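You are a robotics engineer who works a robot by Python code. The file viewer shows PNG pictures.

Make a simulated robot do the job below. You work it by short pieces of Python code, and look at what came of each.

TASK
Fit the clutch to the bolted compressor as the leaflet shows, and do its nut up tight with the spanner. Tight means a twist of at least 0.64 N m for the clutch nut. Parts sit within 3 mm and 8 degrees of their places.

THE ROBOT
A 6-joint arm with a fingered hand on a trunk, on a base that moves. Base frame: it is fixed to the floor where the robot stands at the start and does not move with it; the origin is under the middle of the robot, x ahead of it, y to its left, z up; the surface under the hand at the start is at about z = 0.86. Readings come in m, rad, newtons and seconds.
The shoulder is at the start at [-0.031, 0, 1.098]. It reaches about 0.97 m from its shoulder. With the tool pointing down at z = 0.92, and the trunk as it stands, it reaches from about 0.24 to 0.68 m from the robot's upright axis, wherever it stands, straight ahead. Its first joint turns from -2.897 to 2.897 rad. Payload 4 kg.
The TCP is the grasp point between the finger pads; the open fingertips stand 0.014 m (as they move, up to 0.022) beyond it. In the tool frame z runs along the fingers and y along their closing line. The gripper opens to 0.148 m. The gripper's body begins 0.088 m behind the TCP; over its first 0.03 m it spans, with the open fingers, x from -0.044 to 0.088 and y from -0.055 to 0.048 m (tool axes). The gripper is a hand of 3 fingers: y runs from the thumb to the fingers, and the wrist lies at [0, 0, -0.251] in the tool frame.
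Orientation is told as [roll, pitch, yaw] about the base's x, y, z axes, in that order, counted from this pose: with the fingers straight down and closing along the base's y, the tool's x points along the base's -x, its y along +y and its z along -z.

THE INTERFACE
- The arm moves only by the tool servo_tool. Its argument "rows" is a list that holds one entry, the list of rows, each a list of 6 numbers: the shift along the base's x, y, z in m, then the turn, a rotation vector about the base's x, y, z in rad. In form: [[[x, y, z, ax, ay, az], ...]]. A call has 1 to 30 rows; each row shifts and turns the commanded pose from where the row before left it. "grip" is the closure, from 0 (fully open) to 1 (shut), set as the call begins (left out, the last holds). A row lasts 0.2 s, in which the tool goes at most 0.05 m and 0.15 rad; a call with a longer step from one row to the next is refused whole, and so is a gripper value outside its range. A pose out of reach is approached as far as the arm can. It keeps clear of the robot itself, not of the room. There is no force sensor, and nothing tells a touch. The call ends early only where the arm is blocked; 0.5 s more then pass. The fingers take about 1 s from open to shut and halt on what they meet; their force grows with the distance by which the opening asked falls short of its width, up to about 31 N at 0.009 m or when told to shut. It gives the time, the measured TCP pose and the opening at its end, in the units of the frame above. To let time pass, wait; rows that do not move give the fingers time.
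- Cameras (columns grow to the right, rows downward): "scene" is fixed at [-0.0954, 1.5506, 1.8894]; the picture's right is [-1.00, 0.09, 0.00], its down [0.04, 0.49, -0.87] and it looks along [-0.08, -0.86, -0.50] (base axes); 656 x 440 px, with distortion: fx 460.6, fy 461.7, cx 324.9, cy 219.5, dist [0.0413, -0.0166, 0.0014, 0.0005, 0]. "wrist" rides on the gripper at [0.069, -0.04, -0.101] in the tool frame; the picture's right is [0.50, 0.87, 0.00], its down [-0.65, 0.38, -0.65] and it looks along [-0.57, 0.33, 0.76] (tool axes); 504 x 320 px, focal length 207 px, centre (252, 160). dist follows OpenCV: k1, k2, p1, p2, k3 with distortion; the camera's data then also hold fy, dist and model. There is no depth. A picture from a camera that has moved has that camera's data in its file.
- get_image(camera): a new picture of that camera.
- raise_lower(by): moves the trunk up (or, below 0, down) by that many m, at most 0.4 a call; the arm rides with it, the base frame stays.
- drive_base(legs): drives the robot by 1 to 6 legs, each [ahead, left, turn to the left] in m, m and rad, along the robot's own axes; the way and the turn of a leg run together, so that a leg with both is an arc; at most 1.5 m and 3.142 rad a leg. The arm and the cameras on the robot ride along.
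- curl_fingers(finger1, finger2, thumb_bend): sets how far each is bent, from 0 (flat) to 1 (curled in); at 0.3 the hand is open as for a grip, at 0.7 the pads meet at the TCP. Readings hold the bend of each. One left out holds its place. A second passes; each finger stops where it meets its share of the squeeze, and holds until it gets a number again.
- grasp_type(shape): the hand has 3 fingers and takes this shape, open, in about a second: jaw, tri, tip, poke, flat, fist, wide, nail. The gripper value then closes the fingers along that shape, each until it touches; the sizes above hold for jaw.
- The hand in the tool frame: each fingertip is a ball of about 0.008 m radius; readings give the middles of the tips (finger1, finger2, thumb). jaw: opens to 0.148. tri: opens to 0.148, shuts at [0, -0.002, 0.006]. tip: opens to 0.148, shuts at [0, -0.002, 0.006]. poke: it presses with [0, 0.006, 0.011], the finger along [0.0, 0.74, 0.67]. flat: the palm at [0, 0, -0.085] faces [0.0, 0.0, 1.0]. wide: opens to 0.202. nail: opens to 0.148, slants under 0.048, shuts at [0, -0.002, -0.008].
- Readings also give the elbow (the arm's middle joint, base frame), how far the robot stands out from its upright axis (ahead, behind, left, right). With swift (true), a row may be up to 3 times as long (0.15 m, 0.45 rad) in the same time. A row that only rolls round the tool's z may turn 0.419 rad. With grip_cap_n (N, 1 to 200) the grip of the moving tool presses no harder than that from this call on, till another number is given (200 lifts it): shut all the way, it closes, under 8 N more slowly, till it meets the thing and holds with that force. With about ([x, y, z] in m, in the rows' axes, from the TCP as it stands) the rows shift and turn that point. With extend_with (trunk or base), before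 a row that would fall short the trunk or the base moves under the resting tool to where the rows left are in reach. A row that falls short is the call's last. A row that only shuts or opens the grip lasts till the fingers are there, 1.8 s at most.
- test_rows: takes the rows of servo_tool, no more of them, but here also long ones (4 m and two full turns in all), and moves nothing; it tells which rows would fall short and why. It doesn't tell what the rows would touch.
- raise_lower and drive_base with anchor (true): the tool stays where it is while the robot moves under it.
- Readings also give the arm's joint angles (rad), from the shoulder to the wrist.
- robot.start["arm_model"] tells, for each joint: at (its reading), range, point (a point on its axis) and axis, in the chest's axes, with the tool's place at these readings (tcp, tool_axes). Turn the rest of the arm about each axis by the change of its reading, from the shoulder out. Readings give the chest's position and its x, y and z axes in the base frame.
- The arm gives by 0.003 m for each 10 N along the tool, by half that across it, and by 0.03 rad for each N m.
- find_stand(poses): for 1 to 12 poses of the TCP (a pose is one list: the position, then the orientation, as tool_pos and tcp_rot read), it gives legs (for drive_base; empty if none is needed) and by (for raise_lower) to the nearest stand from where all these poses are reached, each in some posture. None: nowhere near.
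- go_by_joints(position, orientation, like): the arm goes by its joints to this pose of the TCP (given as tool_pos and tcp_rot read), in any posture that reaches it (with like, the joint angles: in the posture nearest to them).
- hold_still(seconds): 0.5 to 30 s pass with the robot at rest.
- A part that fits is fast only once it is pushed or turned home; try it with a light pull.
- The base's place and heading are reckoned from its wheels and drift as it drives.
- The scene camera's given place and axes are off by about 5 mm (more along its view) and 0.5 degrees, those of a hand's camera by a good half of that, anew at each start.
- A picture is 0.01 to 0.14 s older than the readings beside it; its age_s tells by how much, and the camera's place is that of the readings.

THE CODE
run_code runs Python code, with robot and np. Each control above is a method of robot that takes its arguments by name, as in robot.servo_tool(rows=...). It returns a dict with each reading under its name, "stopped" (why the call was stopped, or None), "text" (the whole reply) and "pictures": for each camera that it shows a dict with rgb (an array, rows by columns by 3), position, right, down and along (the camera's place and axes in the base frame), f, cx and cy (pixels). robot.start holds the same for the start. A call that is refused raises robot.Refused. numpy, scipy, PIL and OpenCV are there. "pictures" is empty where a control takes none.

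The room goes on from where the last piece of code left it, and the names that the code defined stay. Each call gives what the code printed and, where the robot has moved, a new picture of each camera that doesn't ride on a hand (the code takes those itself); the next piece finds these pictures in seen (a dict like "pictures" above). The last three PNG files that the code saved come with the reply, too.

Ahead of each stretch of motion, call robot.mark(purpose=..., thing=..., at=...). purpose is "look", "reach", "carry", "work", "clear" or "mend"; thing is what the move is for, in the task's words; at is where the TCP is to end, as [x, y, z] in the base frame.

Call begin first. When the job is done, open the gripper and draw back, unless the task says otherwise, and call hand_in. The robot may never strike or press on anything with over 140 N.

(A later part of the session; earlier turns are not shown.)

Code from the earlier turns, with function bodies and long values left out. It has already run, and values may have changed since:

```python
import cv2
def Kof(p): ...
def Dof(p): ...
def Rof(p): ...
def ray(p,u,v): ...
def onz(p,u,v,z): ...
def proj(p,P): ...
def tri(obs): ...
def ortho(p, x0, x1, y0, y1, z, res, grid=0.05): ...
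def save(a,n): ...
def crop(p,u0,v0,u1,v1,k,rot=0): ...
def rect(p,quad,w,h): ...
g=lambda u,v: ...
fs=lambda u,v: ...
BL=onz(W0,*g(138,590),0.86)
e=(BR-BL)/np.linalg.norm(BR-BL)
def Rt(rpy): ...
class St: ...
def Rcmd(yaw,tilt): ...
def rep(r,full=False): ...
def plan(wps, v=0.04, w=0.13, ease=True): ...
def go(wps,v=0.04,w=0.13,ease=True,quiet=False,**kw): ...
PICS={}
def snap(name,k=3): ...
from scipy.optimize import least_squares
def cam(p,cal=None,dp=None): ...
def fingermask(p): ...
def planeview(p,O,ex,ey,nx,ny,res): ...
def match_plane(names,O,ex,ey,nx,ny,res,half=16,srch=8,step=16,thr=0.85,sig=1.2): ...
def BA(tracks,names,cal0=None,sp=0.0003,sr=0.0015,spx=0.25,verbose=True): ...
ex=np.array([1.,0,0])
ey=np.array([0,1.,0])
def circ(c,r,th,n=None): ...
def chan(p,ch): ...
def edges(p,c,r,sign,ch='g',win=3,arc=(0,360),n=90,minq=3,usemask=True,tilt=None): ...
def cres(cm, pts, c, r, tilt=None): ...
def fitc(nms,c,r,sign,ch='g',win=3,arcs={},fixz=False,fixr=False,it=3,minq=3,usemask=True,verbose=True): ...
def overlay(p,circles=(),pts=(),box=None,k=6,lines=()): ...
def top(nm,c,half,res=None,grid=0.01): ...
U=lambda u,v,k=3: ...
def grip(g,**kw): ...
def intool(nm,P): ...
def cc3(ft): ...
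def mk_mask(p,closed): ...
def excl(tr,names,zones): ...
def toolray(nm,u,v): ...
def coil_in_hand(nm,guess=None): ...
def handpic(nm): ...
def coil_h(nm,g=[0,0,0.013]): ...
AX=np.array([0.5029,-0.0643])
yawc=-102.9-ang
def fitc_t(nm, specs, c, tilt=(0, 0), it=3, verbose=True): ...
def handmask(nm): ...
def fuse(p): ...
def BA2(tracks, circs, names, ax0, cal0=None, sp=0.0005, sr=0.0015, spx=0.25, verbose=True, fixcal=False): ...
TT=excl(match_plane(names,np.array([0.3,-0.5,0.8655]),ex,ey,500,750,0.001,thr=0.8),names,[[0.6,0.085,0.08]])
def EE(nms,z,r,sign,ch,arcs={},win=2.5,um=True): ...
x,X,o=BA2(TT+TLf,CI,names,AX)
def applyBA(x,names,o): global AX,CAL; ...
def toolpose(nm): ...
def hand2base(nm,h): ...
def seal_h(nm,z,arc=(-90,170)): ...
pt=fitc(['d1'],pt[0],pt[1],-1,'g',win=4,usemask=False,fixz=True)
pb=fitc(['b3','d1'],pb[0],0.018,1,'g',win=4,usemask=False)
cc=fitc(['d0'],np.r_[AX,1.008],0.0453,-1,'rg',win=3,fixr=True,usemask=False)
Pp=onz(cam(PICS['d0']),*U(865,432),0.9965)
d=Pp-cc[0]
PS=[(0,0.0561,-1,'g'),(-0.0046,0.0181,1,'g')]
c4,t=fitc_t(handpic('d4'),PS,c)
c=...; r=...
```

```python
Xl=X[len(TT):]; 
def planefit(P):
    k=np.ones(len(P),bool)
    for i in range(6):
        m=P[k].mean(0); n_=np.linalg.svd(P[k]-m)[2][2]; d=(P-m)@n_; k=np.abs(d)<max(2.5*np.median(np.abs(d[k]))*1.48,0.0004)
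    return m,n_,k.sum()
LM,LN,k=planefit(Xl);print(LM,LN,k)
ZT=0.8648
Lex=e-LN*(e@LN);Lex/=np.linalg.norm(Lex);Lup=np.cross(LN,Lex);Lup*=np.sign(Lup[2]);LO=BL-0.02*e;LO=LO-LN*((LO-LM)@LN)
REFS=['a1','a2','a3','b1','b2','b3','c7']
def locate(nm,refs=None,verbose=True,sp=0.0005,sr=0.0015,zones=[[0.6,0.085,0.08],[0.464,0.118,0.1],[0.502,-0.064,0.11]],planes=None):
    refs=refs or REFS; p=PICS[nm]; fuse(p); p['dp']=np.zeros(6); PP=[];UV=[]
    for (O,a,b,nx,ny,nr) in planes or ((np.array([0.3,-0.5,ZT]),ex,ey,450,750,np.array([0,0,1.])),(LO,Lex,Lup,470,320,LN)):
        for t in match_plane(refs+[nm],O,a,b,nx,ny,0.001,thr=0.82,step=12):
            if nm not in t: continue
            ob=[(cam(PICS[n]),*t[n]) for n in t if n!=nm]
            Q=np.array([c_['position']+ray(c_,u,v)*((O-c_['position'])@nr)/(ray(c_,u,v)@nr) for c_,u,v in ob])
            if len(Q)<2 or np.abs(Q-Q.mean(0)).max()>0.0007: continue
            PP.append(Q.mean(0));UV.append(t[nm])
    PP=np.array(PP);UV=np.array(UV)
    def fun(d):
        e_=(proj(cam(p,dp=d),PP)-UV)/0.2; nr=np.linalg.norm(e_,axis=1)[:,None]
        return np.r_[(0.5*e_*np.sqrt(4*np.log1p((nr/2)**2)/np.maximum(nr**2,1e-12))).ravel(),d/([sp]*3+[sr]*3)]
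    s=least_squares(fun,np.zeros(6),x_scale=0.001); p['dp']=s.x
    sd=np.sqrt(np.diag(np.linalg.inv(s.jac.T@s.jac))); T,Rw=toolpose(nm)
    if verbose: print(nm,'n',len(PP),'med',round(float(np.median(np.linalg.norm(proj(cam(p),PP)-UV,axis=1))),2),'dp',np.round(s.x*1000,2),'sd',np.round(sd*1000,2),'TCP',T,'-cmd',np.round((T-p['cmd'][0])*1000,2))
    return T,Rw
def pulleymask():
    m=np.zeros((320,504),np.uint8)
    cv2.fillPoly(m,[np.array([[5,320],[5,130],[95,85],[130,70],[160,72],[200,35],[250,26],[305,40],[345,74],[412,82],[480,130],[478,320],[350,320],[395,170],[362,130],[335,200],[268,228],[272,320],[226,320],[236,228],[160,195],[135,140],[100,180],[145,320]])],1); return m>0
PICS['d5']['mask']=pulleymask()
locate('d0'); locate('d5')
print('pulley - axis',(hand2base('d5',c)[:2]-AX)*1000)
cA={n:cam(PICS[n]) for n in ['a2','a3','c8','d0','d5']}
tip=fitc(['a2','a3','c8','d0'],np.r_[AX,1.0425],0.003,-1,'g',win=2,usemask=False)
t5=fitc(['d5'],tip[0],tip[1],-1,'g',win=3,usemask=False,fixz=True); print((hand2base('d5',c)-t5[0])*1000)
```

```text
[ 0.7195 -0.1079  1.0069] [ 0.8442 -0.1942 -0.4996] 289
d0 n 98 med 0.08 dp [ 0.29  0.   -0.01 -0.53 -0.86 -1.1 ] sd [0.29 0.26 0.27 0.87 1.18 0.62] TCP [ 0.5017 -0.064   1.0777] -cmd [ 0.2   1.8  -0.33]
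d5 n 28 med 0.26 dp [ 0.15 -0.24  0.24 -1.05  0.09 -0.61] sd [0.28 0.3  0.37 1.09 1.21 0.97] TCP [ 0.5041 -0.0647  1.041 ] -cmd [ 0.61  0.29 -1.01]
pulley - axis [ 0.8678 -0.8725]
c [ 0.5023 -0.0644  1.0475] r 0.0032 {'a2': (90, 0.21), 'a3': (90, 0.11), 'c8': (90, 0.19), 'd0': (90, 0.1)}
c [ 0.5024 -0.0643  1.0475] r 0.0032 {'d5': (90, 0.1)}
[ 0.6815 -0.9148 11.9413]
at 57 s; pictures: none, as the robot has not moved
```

```python
px=[0.5028,-0.0641]
r=go([([*px,1.036],yawc),([*px,1.016],yawc)],v=0.005,ease=False); snap('d6'); c,t=fitc_t(handpic('d6'),PS,c)
```

```text
t 58.6 pos [ 0.5019 -0.0644  1.016 ] err mm [-0.9 -0.3  0. ] yaw -168.2 rot err [ 0.003 -0.     0.003] w 0.1096 bend [0.4, 0.4, 0.41] stop None
Hd6 c mm [ 1.12  0.4  18.3 ] tilt deg [-0.27  0.9 ] n [57, 69] res 0.48
at 59 s; pictures: scene, d6.png
```

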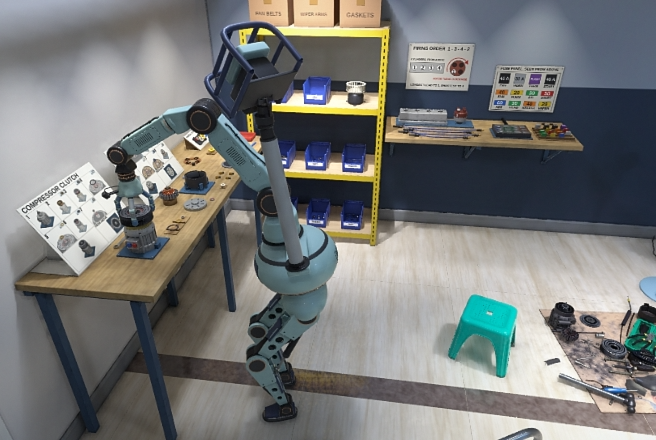

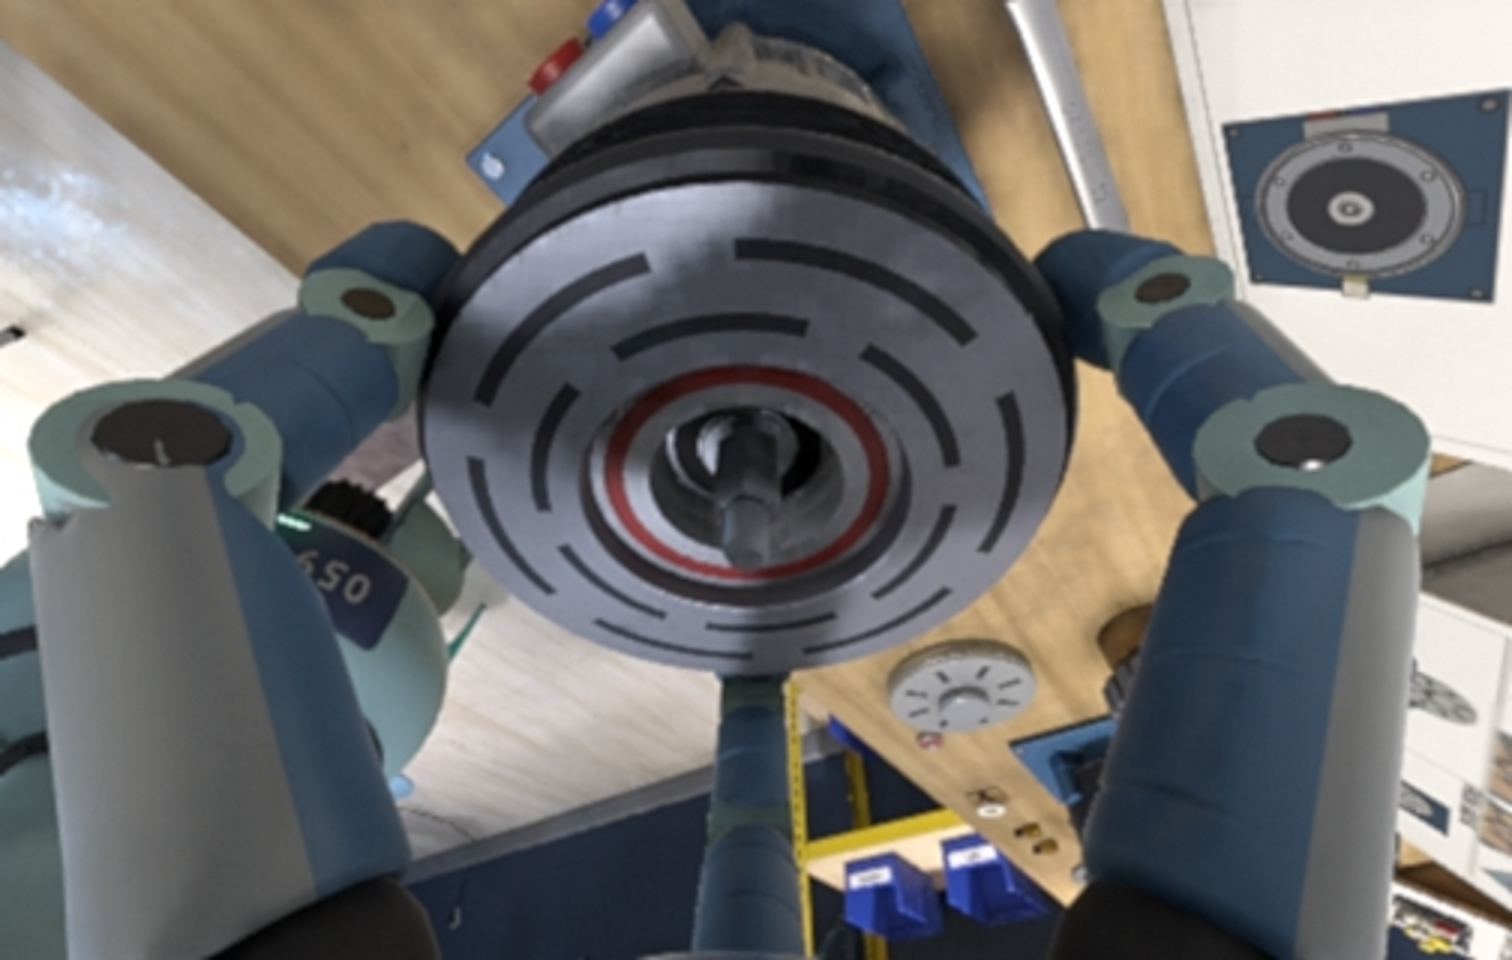

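```python
robot.mark(purpose='work',thing='pulley',at=[*px,0.996])
r=go([([*px,1.000],yawc)],v=0.004,ease=False)
if r['tool_pos'][2]<1.003:
    r=go([([*px,0.991],yawc)],v=0.003,ease=False)
snap('d7'); c,t=fitc_t(handpic('d7'),PS[:1]+[(-0.0046,0.0271,-1,'rg')],c); print(seal_h('d7',0.02),hand2base('d7',c))
```

```text
t 59.7 pos [ 0.5034 -0.0645  1.0003] err mm [ 0.6 -0.4  0.3] yaw -168.2 rot err [ 0.003 -0.     0.003] w 0.1096 bend [0.4, 0.4, 0.41] stop None
t 60.5 pos [ 0.5029 -0.0627  0.9988] err mm [0.1 1.4 7.8] yaw -168.2 rot err [ 0.004 -0.003  0.003] w 0.1097 bend [0.4, 0.4, 0.41] stop None
Hd7 c mm [ 1.09  0.49 18.62] tilt deg [-0.66  1.03] n [65, 82] res 0.27
(array([-0.3 ,  0.01, 18.93]), np.float64(18.66)) [ 0.5028 -0.0635  1.0181]
at 61 s; pictures: scene, d7.png
```

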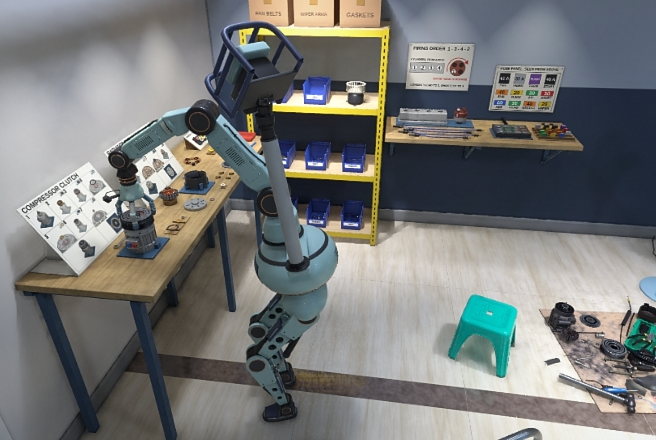

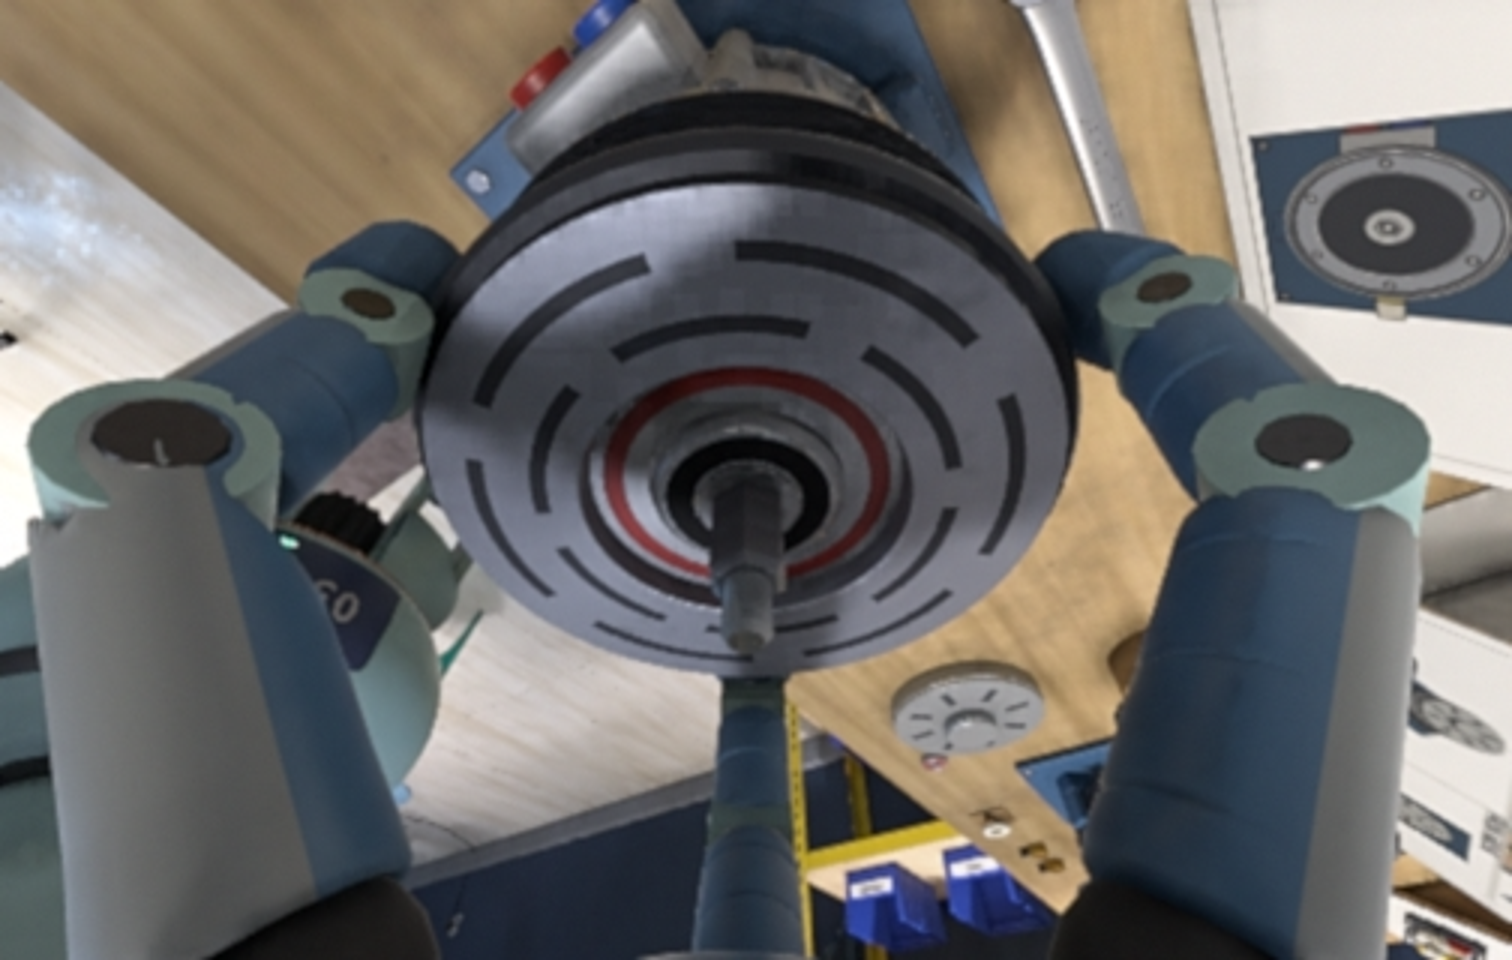

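```python
bb=fitc(['Hd3'],[0.0013,0.0001,-0.0117],0.0181,1,'g',win=3,fixr=True,usemask=False,arcs={'Hd3':(-20,80)})
cs=[(np.r_[AX,0.9771],0.022),(np.r_[AX,0.985],0.022),(np.r_[AX,0.987],0.020),(np.r_[AX,1.015],0.0175)]
save(np.hstack([overlay(PICS['b3'],cs,box=(222,55,282,125),k=12),overlay(PICS['a1'],cs,box=(285,85,345,155),k=12)]),'o1.png')
cA={n:cam(PICS[n]) for n in PICS}
save(np.hstack([top('a1',[0.405,-0.24,0.878],0.075,grid=0.02),top('d0',[0.405,-0.24,0.878],0.075,grid=0.02),top('b1',[0.405,-0.24,0.878],0.075,grid=0.02)]),'o2.png')
save(crop(PICS['a1'],165,0,275,55,12),'o3.png')
```

```text
c [ 0.0003 -0.0006 -0.0082] r 0.0181 {'Hd3': (90, 0.08)}
at 61 s; pictures: o1.png, o2.png, o3.png
```

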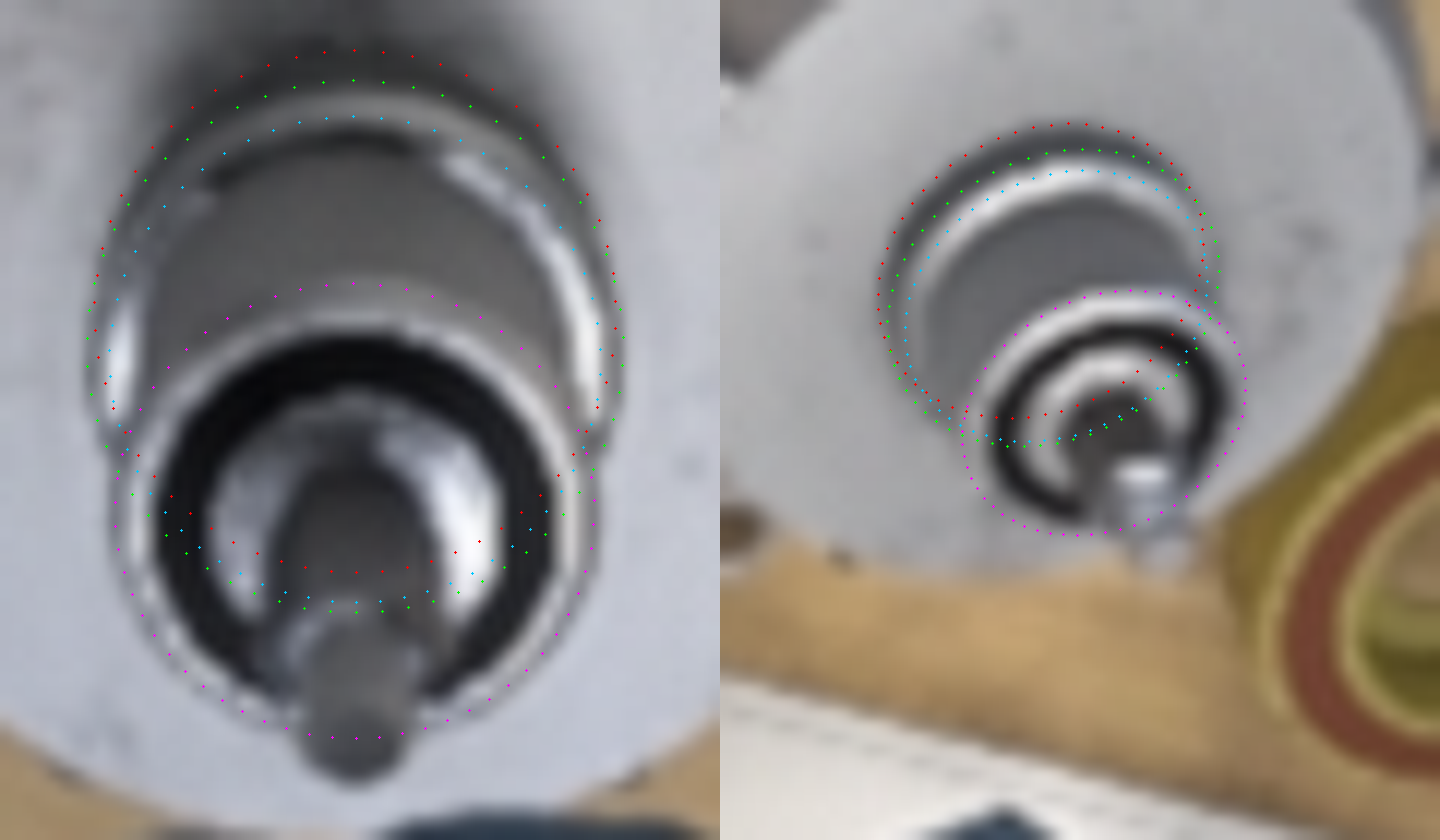

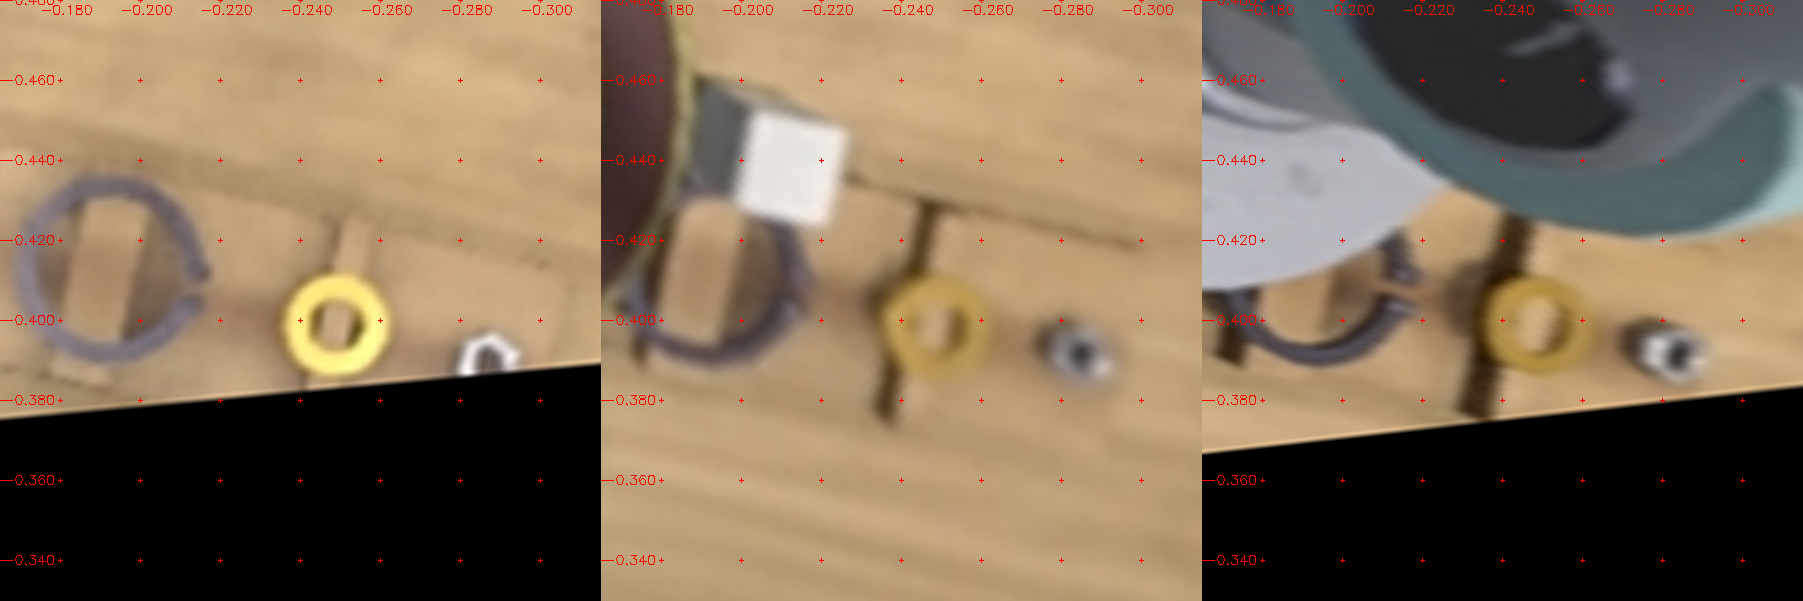

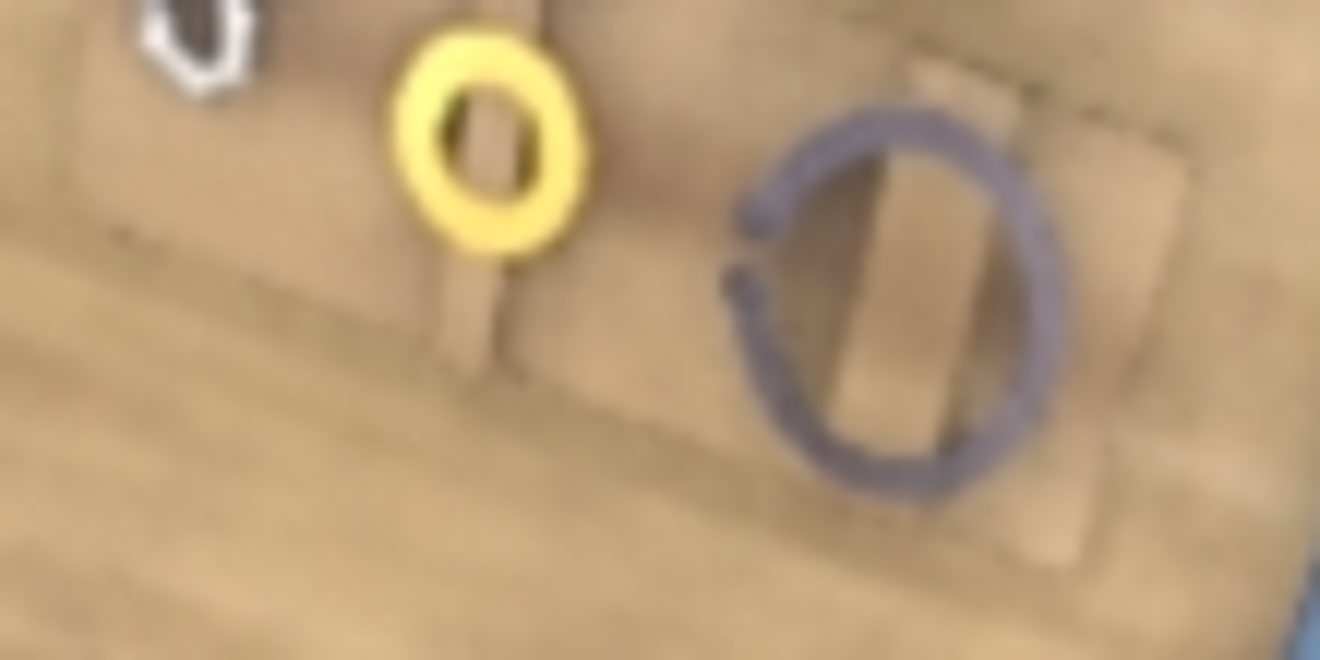

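```python
robot.mark(purpose='clear',thing='pulley',at=[*px,1.08])
r=go([([*px,0.9985],yawc)],v=0.003,ease=False,grip=0.0)
r=go([([*px,1.08],yawc)]); snap('e0')
robot.mark(purpose='reach',thing='snap ring',at=[0.4125,-0.193,0.885])
r=go([([0.47,-0.125,1.085],-125),([0.42,-0.185,1.05],-80)],w=0.145,grip=0.3); snap('e1')
r=robot.grasp_type(shape='nail'); rep(r); print(r['fingertips'])
r=go([([0.4125,-0.193,1.02],-73),([0.4125,-0.193,0.93],-73)],grip=0.6); snap('e2'); print(r['fingertips'])
```

```text
t 61.6 pos [ 0.5022 -0.0637  0.9977] err mm [-0.6  0.4 -0.8] yaw -168.2 rot err [ 0.003 -0.001  0.003] w 0.1434 bend [0.29, 0.29, 0.32] stop None
t 62.8 pos [ 0.5018 -0.0638  1.0783] err mm [-1.   0.3 -1.7] yaw -168.2 rot err [ 0.003 -0.001  0.003] w 0.1475 bend [0.3, 0.3, 0.3] stop None
t 65.8 pos [ 0.4197 -0.185   1.0493] err mm [-0.3  0.  -0.7] yaw -80.0 rot err [ 0.001 -0.003 -0.002] w 0.1021 bend [0.42, 0.42, 0.43] stop None
t 66.7 pos [ 0.42   -0.185   1.0491] err mm [ 0.   0.  -0.9] yaw -80.0 rot err [ 0.    -0.002 -0.003] w 0.1416 bend [0.31, 0.3, 0.32] stop None
[[0.0705, 0.0406, 0.0055], [-0.0712, 0.0407, 0.0064], [0.0, -0.0797, 0.0063]]
t 68.2 pos [ 0.4129 -0.193   0.9297] err mm [ 0.4  0.  -0.3] yaw -73.0 rot err [ 0.001 -0.001 -0.003] w 0.0708 bend [0.55, 0.55, 0.49] stop None
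[[0.033, 0.0182, 0.0], [-0.0331, 0.0194, -0.0001], [0.0003, -0.0468, 0.0062]]
at 68 s; pictures: scene, e0.png, e1.png, e2.png
```

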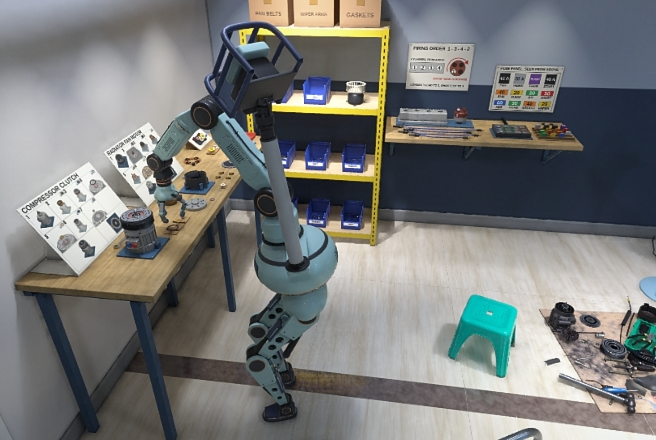

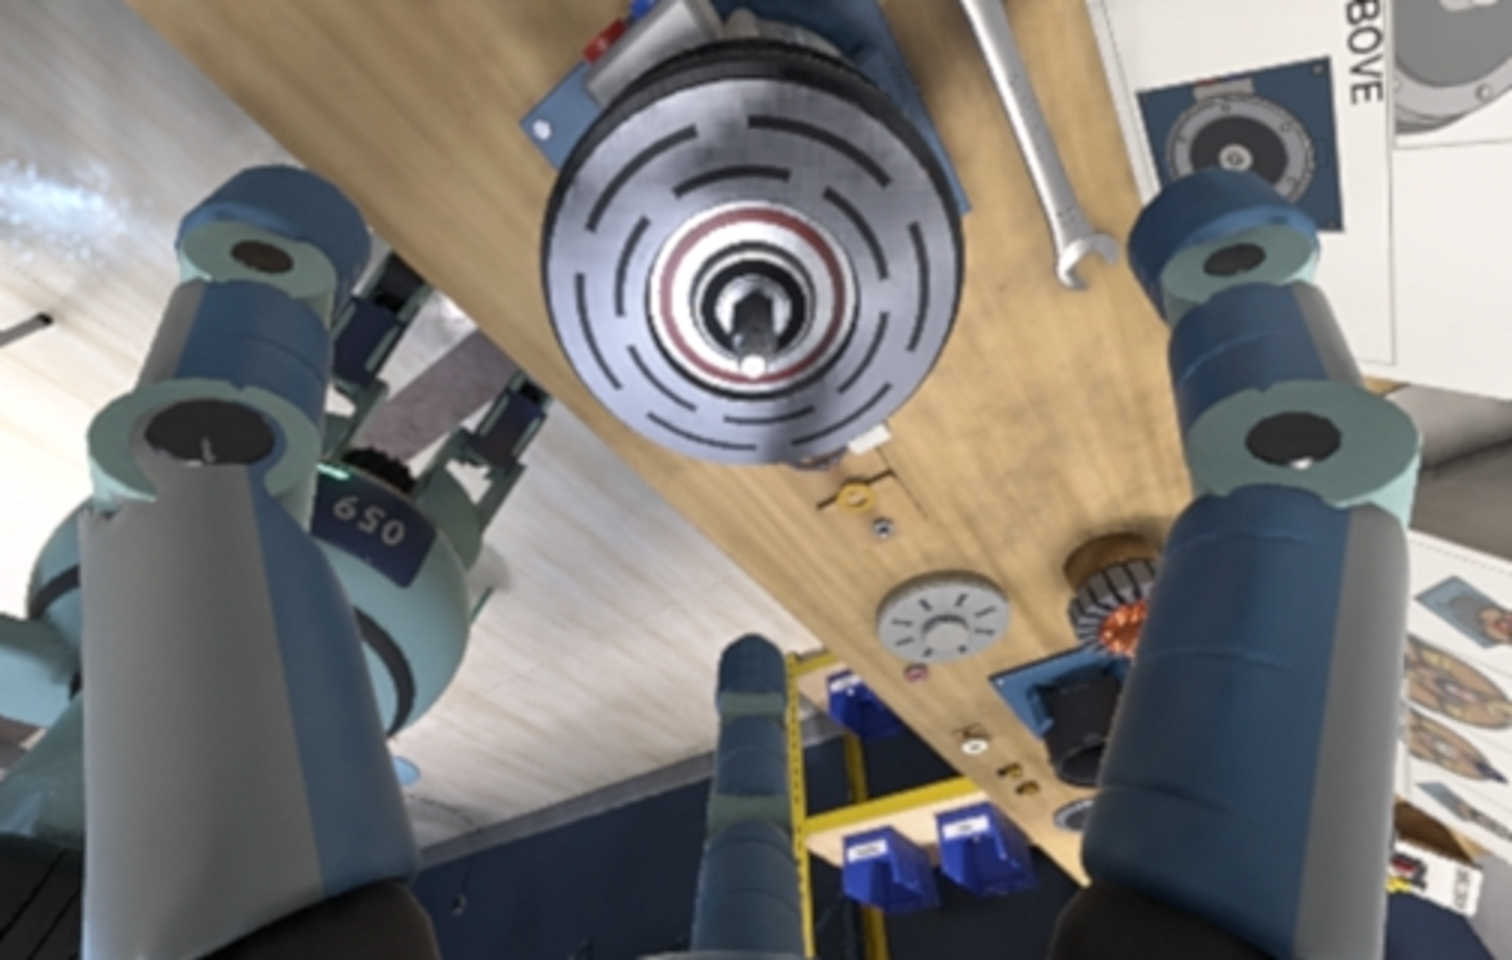

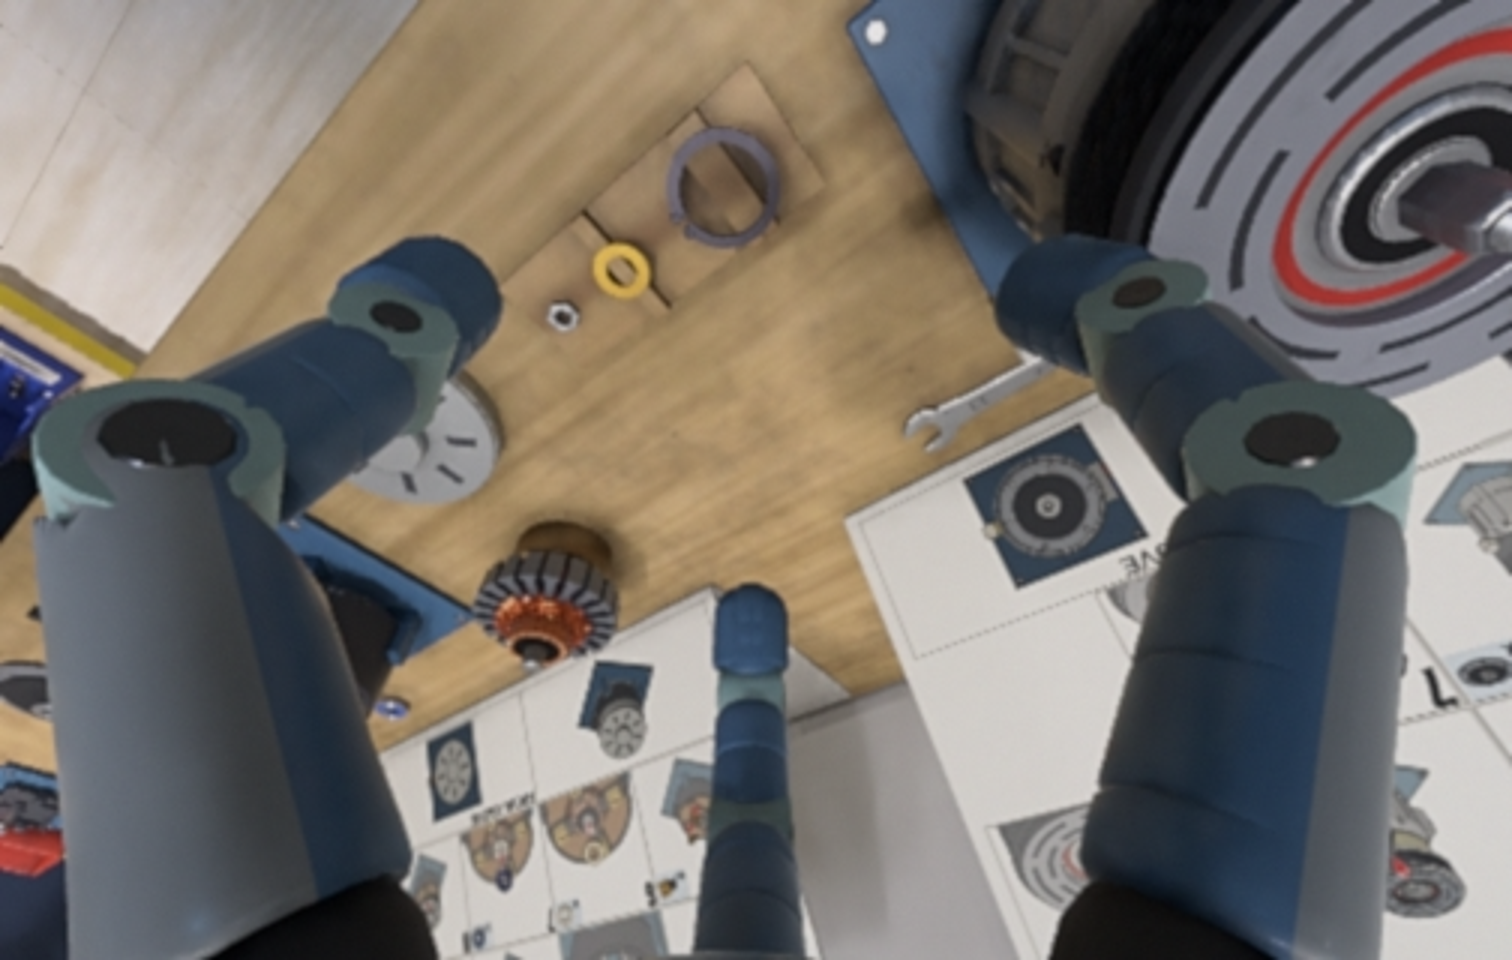

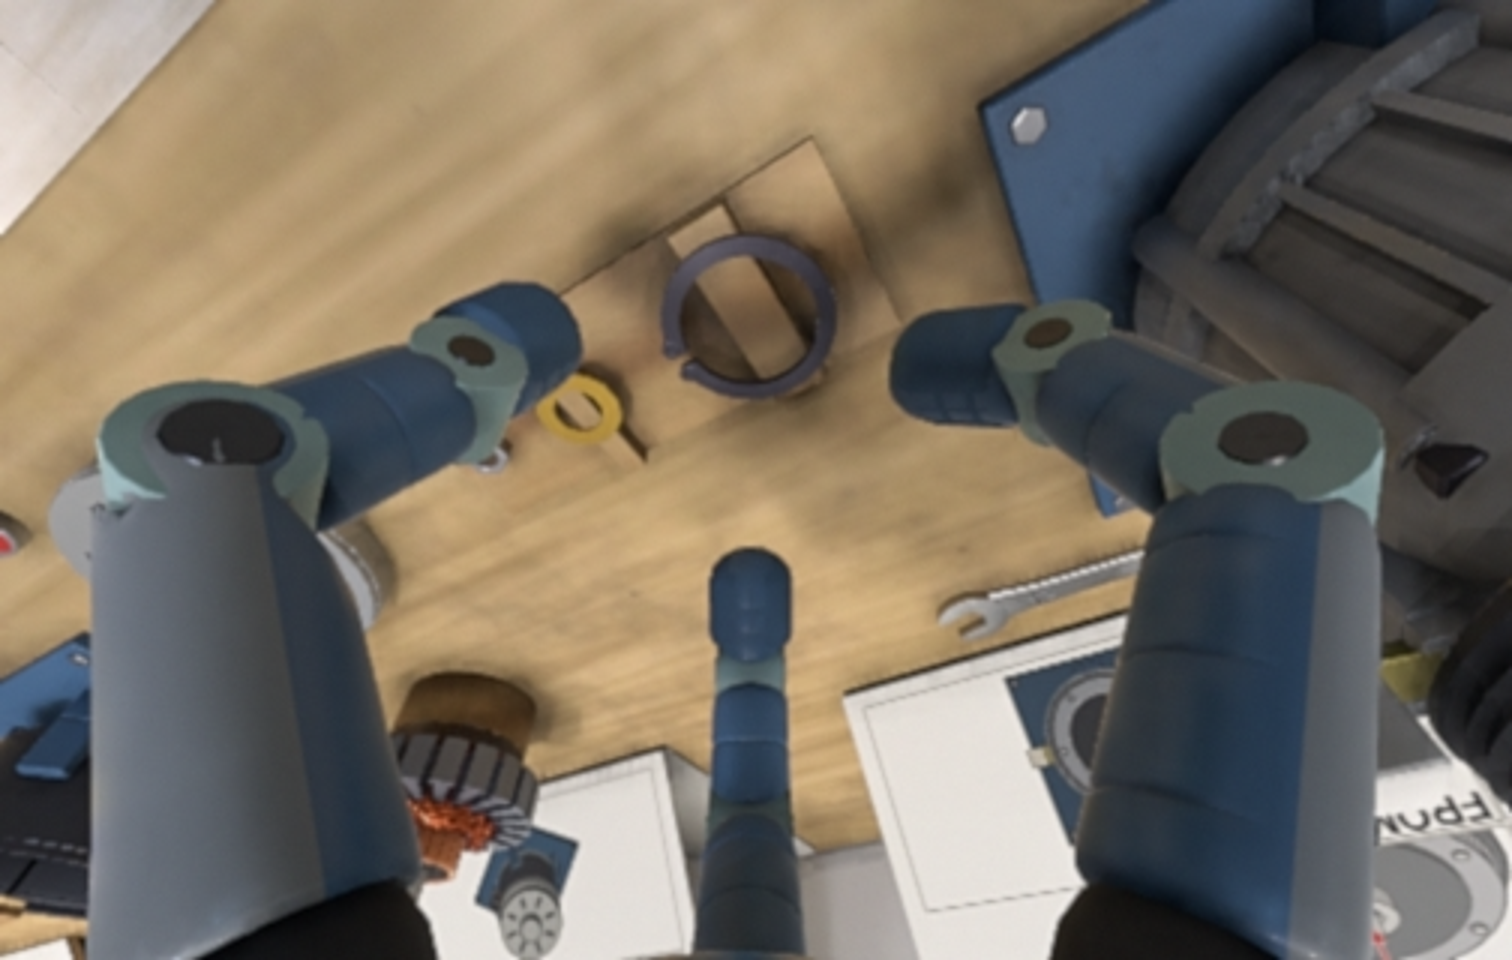

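```python
def mask_e2():
    m=np.zeros((320,504),np.uint8)
    cv2.fillPoly(m,[np.array([[25,320],[28,130],[130,108],[160,90],[197,100],[195,130],[112,180],[145,320]]),np.array([[226,320],[232,180],[268,180],[272,320]]),np.array([[355,320],[380,172],[335,146],[293,140],[295,105],[370,96],[465,130],[465,320]])],1); return m>0
PICS['e2']['mask']=mask_e2()
m=np.zeros((320,504),np.uint8);cv2.fillPoly(m,[np.array([[5,320],[5,130],[105,95],[135,74],[170,88],[168,115],[100,180],[145,320]]),np.array([[226,320],[234,190],[267,190],[272,320]]),np.array([[355,320],[385,172],[328,105],[340,76],[400,82],[478,130],[475,320]])],1);PICS['e1']['mask']=m>0
for n in ('e0','e1','e2'): locate(n)
ro=fitc(['a1','e1','e2'],[0.4125,-0.193,0.878],0.023,1,'yb',win=4,usemask=False)
ri=fitc(['a1','e1','e2'],ro[0],0.018,-1,'yb',win=3,usemask=False)
ro=fitc(['a1','e1','e2'],ro[0],ro[1],1,'R',win=2,usemask=False)
ri=fitc(['a1','e1','e2'],ri[0],ri[1],-1,'R',win=2,usemask=False)
sho=fitc(['a1','e1','e2','d0','b1'],[0.399,-0.249,0.878],0.0128,-1,'yb',win=3,usemask=False)
shi=fitc(['a1','e1','e2'],sho[0],0.007,1,'yb',win=2,usemask=False)
save(overlay(PICS['e2'],[ro[:2],ri[:2],sho[:2],shi[:2]],box=(150,35,320,170),k=8),'o1.png')
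save(np.hstack([top('e1',[0.402,-0.24,ro[0][2]],0.075,grid=0.02),top('e2',[0.402,-0.24,ro[0][2]],0.075,grid=0.02)]),'o2.png')
save(crop(PICS['e1'],160,15,290,125,10),'o3.png')
```

```text
e0 n 78 med 0.07 dp [-0.03 -0.12  0.29 -1.02  0.13 -1.33] sd [0.3  0.28 0.31 0.91 1.19 0.73] TCP [ 0.5026 -0.0631  1.0789] -cmd [-0.21  0.97 -1.08]
e1 n 214 med 0.11 dp [ 0.55 -0.31 -0.2  -0.69 -1.42 -0.42] sd [0.2  0.21 0.25 0.94 0.97 0.68] TCP [ 0.4202 -0.1842  1.0492] -cmd [ 0.18  0.8  -0.76]
e2 n 66 med 0.11 dp [-0.27 -0.01 -0.08  0.16 -0.18 -1.36] sd [0.18 0.18 0.22 1.02 1.07 0.94] TCP [ 0.4129 -0.1925  0.9293] -cmd [ 0.35  0.46 -0.66]
c [ 0.4126 -0.1925  0.879 ] r 0.0236 {'a1': (90, 0.1), 'e1': (90, 0.1), 'e2': (90, 0.2)}
c [ 0.4126 -0.1925  0.8787] r 0.0180 {'a1': (90, 0.1), 'e1': (90, 0.2), 'e2': (88, 0.2)}
c [ 0.4124 -0.1922  0.8791] r 0.0237 {'a1': (90, 0.25), 'e1': (78, 0.2), 'e2': (80, 0.25)}
c [ 0.4126 -0.1919  0.8782] r 0.0179 {'a1': (64, 0.31), 'e1': (46, 0.2), 'e2': (67, 0.21)}
c [ 0.3987 -0.2492  0.8776] r 0.0126 {'a1': (90, 0.1), 'e1': (90, 0.1), 'e2': (72, 0.1), 'd0': (90, 0.3), 'b1': (90, 0.31)}
c [ 0.3987 -0.2487  0.879 ] r 0.0067 {'a1': (90, 0.2), 'e1': (90, 0.1), 'e2': (90, 0.2)}
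at 68 s; pictures: o1.png, o2.png, o3.png
```

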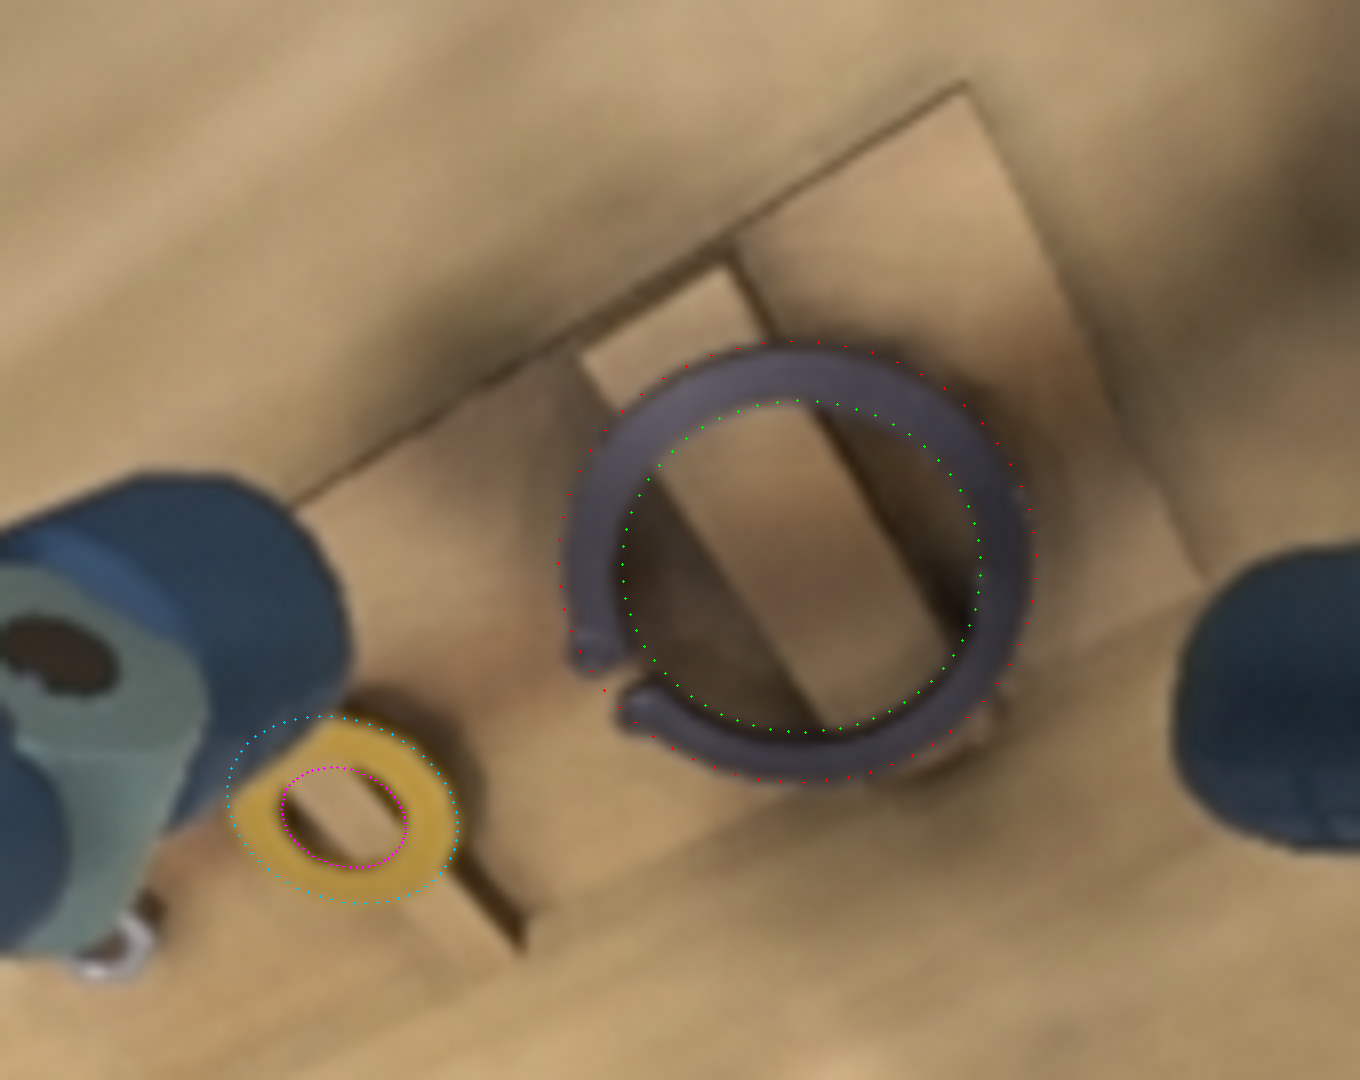

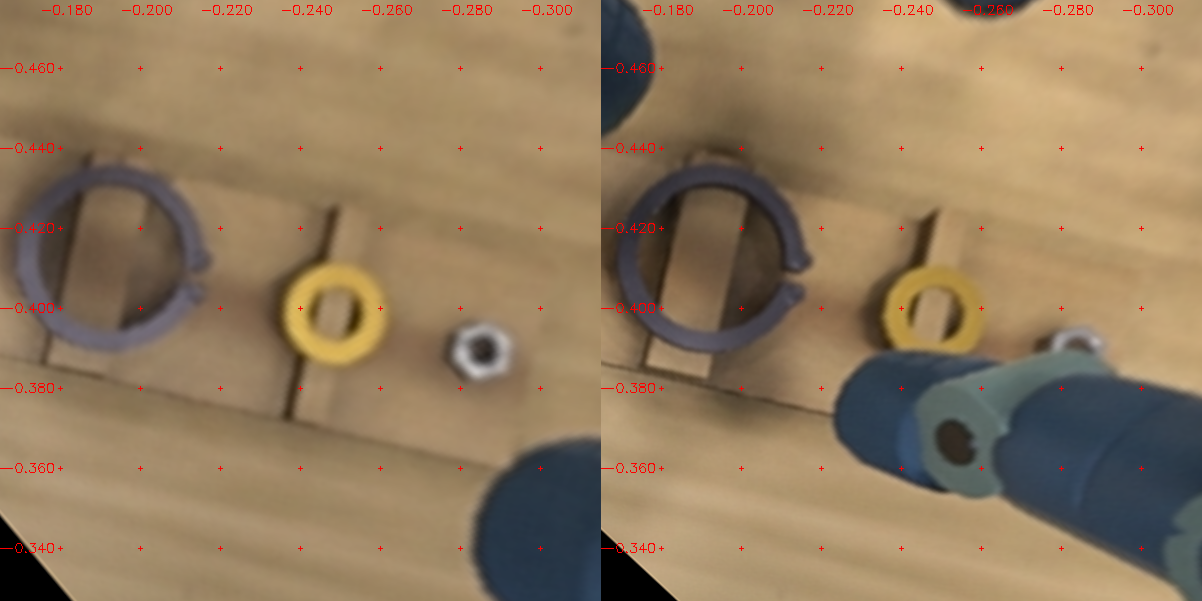

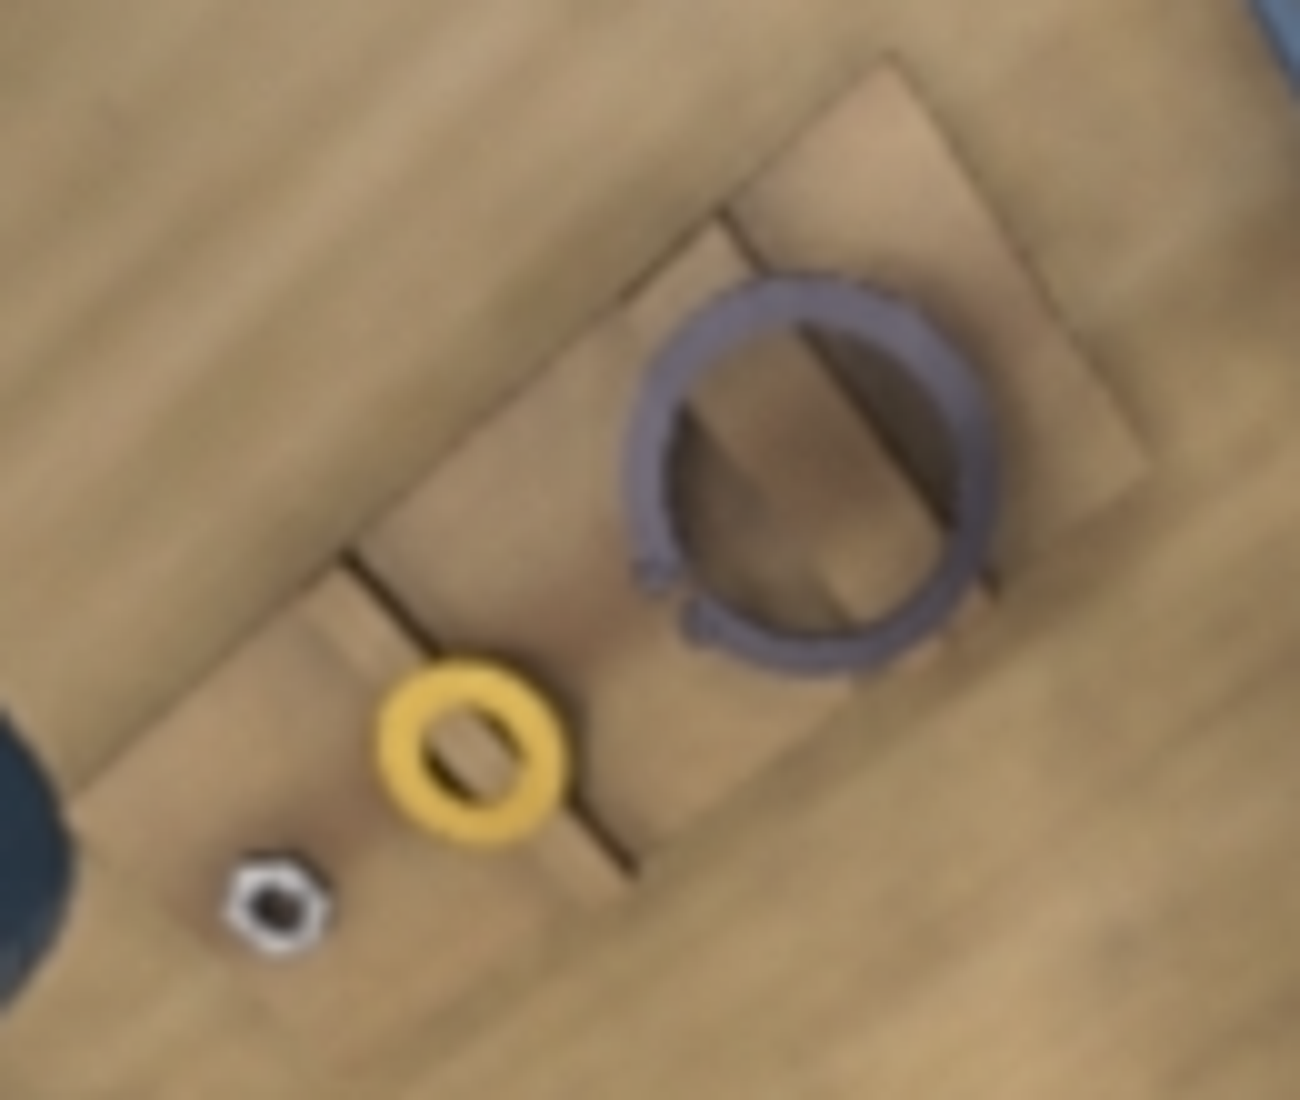

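```python
r=go([([0.4124,-0.1927,0.900],-73)],v=0.015,grip=0.68); print(r['fingertips']); snap('e3')
save(crop(PICS['e3'],130,70,380,240,6),'o1.png')
```

```text
t 69.4 pos [ 0.4133 -0.1923  0.8986] err mm [ 0.9  0.4 -1.4] yaw -73.0 rot err [-0.    -0.003 -0.003] w 0.0475 bend [0.62, 0.62, 0.5] stop None
[[0.0271, 0.0153, -0.0079], [-0.0257, 0.0156, -0.0086], [-0.0003, -0.0321, -0.0074]]
at 69 s; pictures: scene, e3.png, o1.png
```

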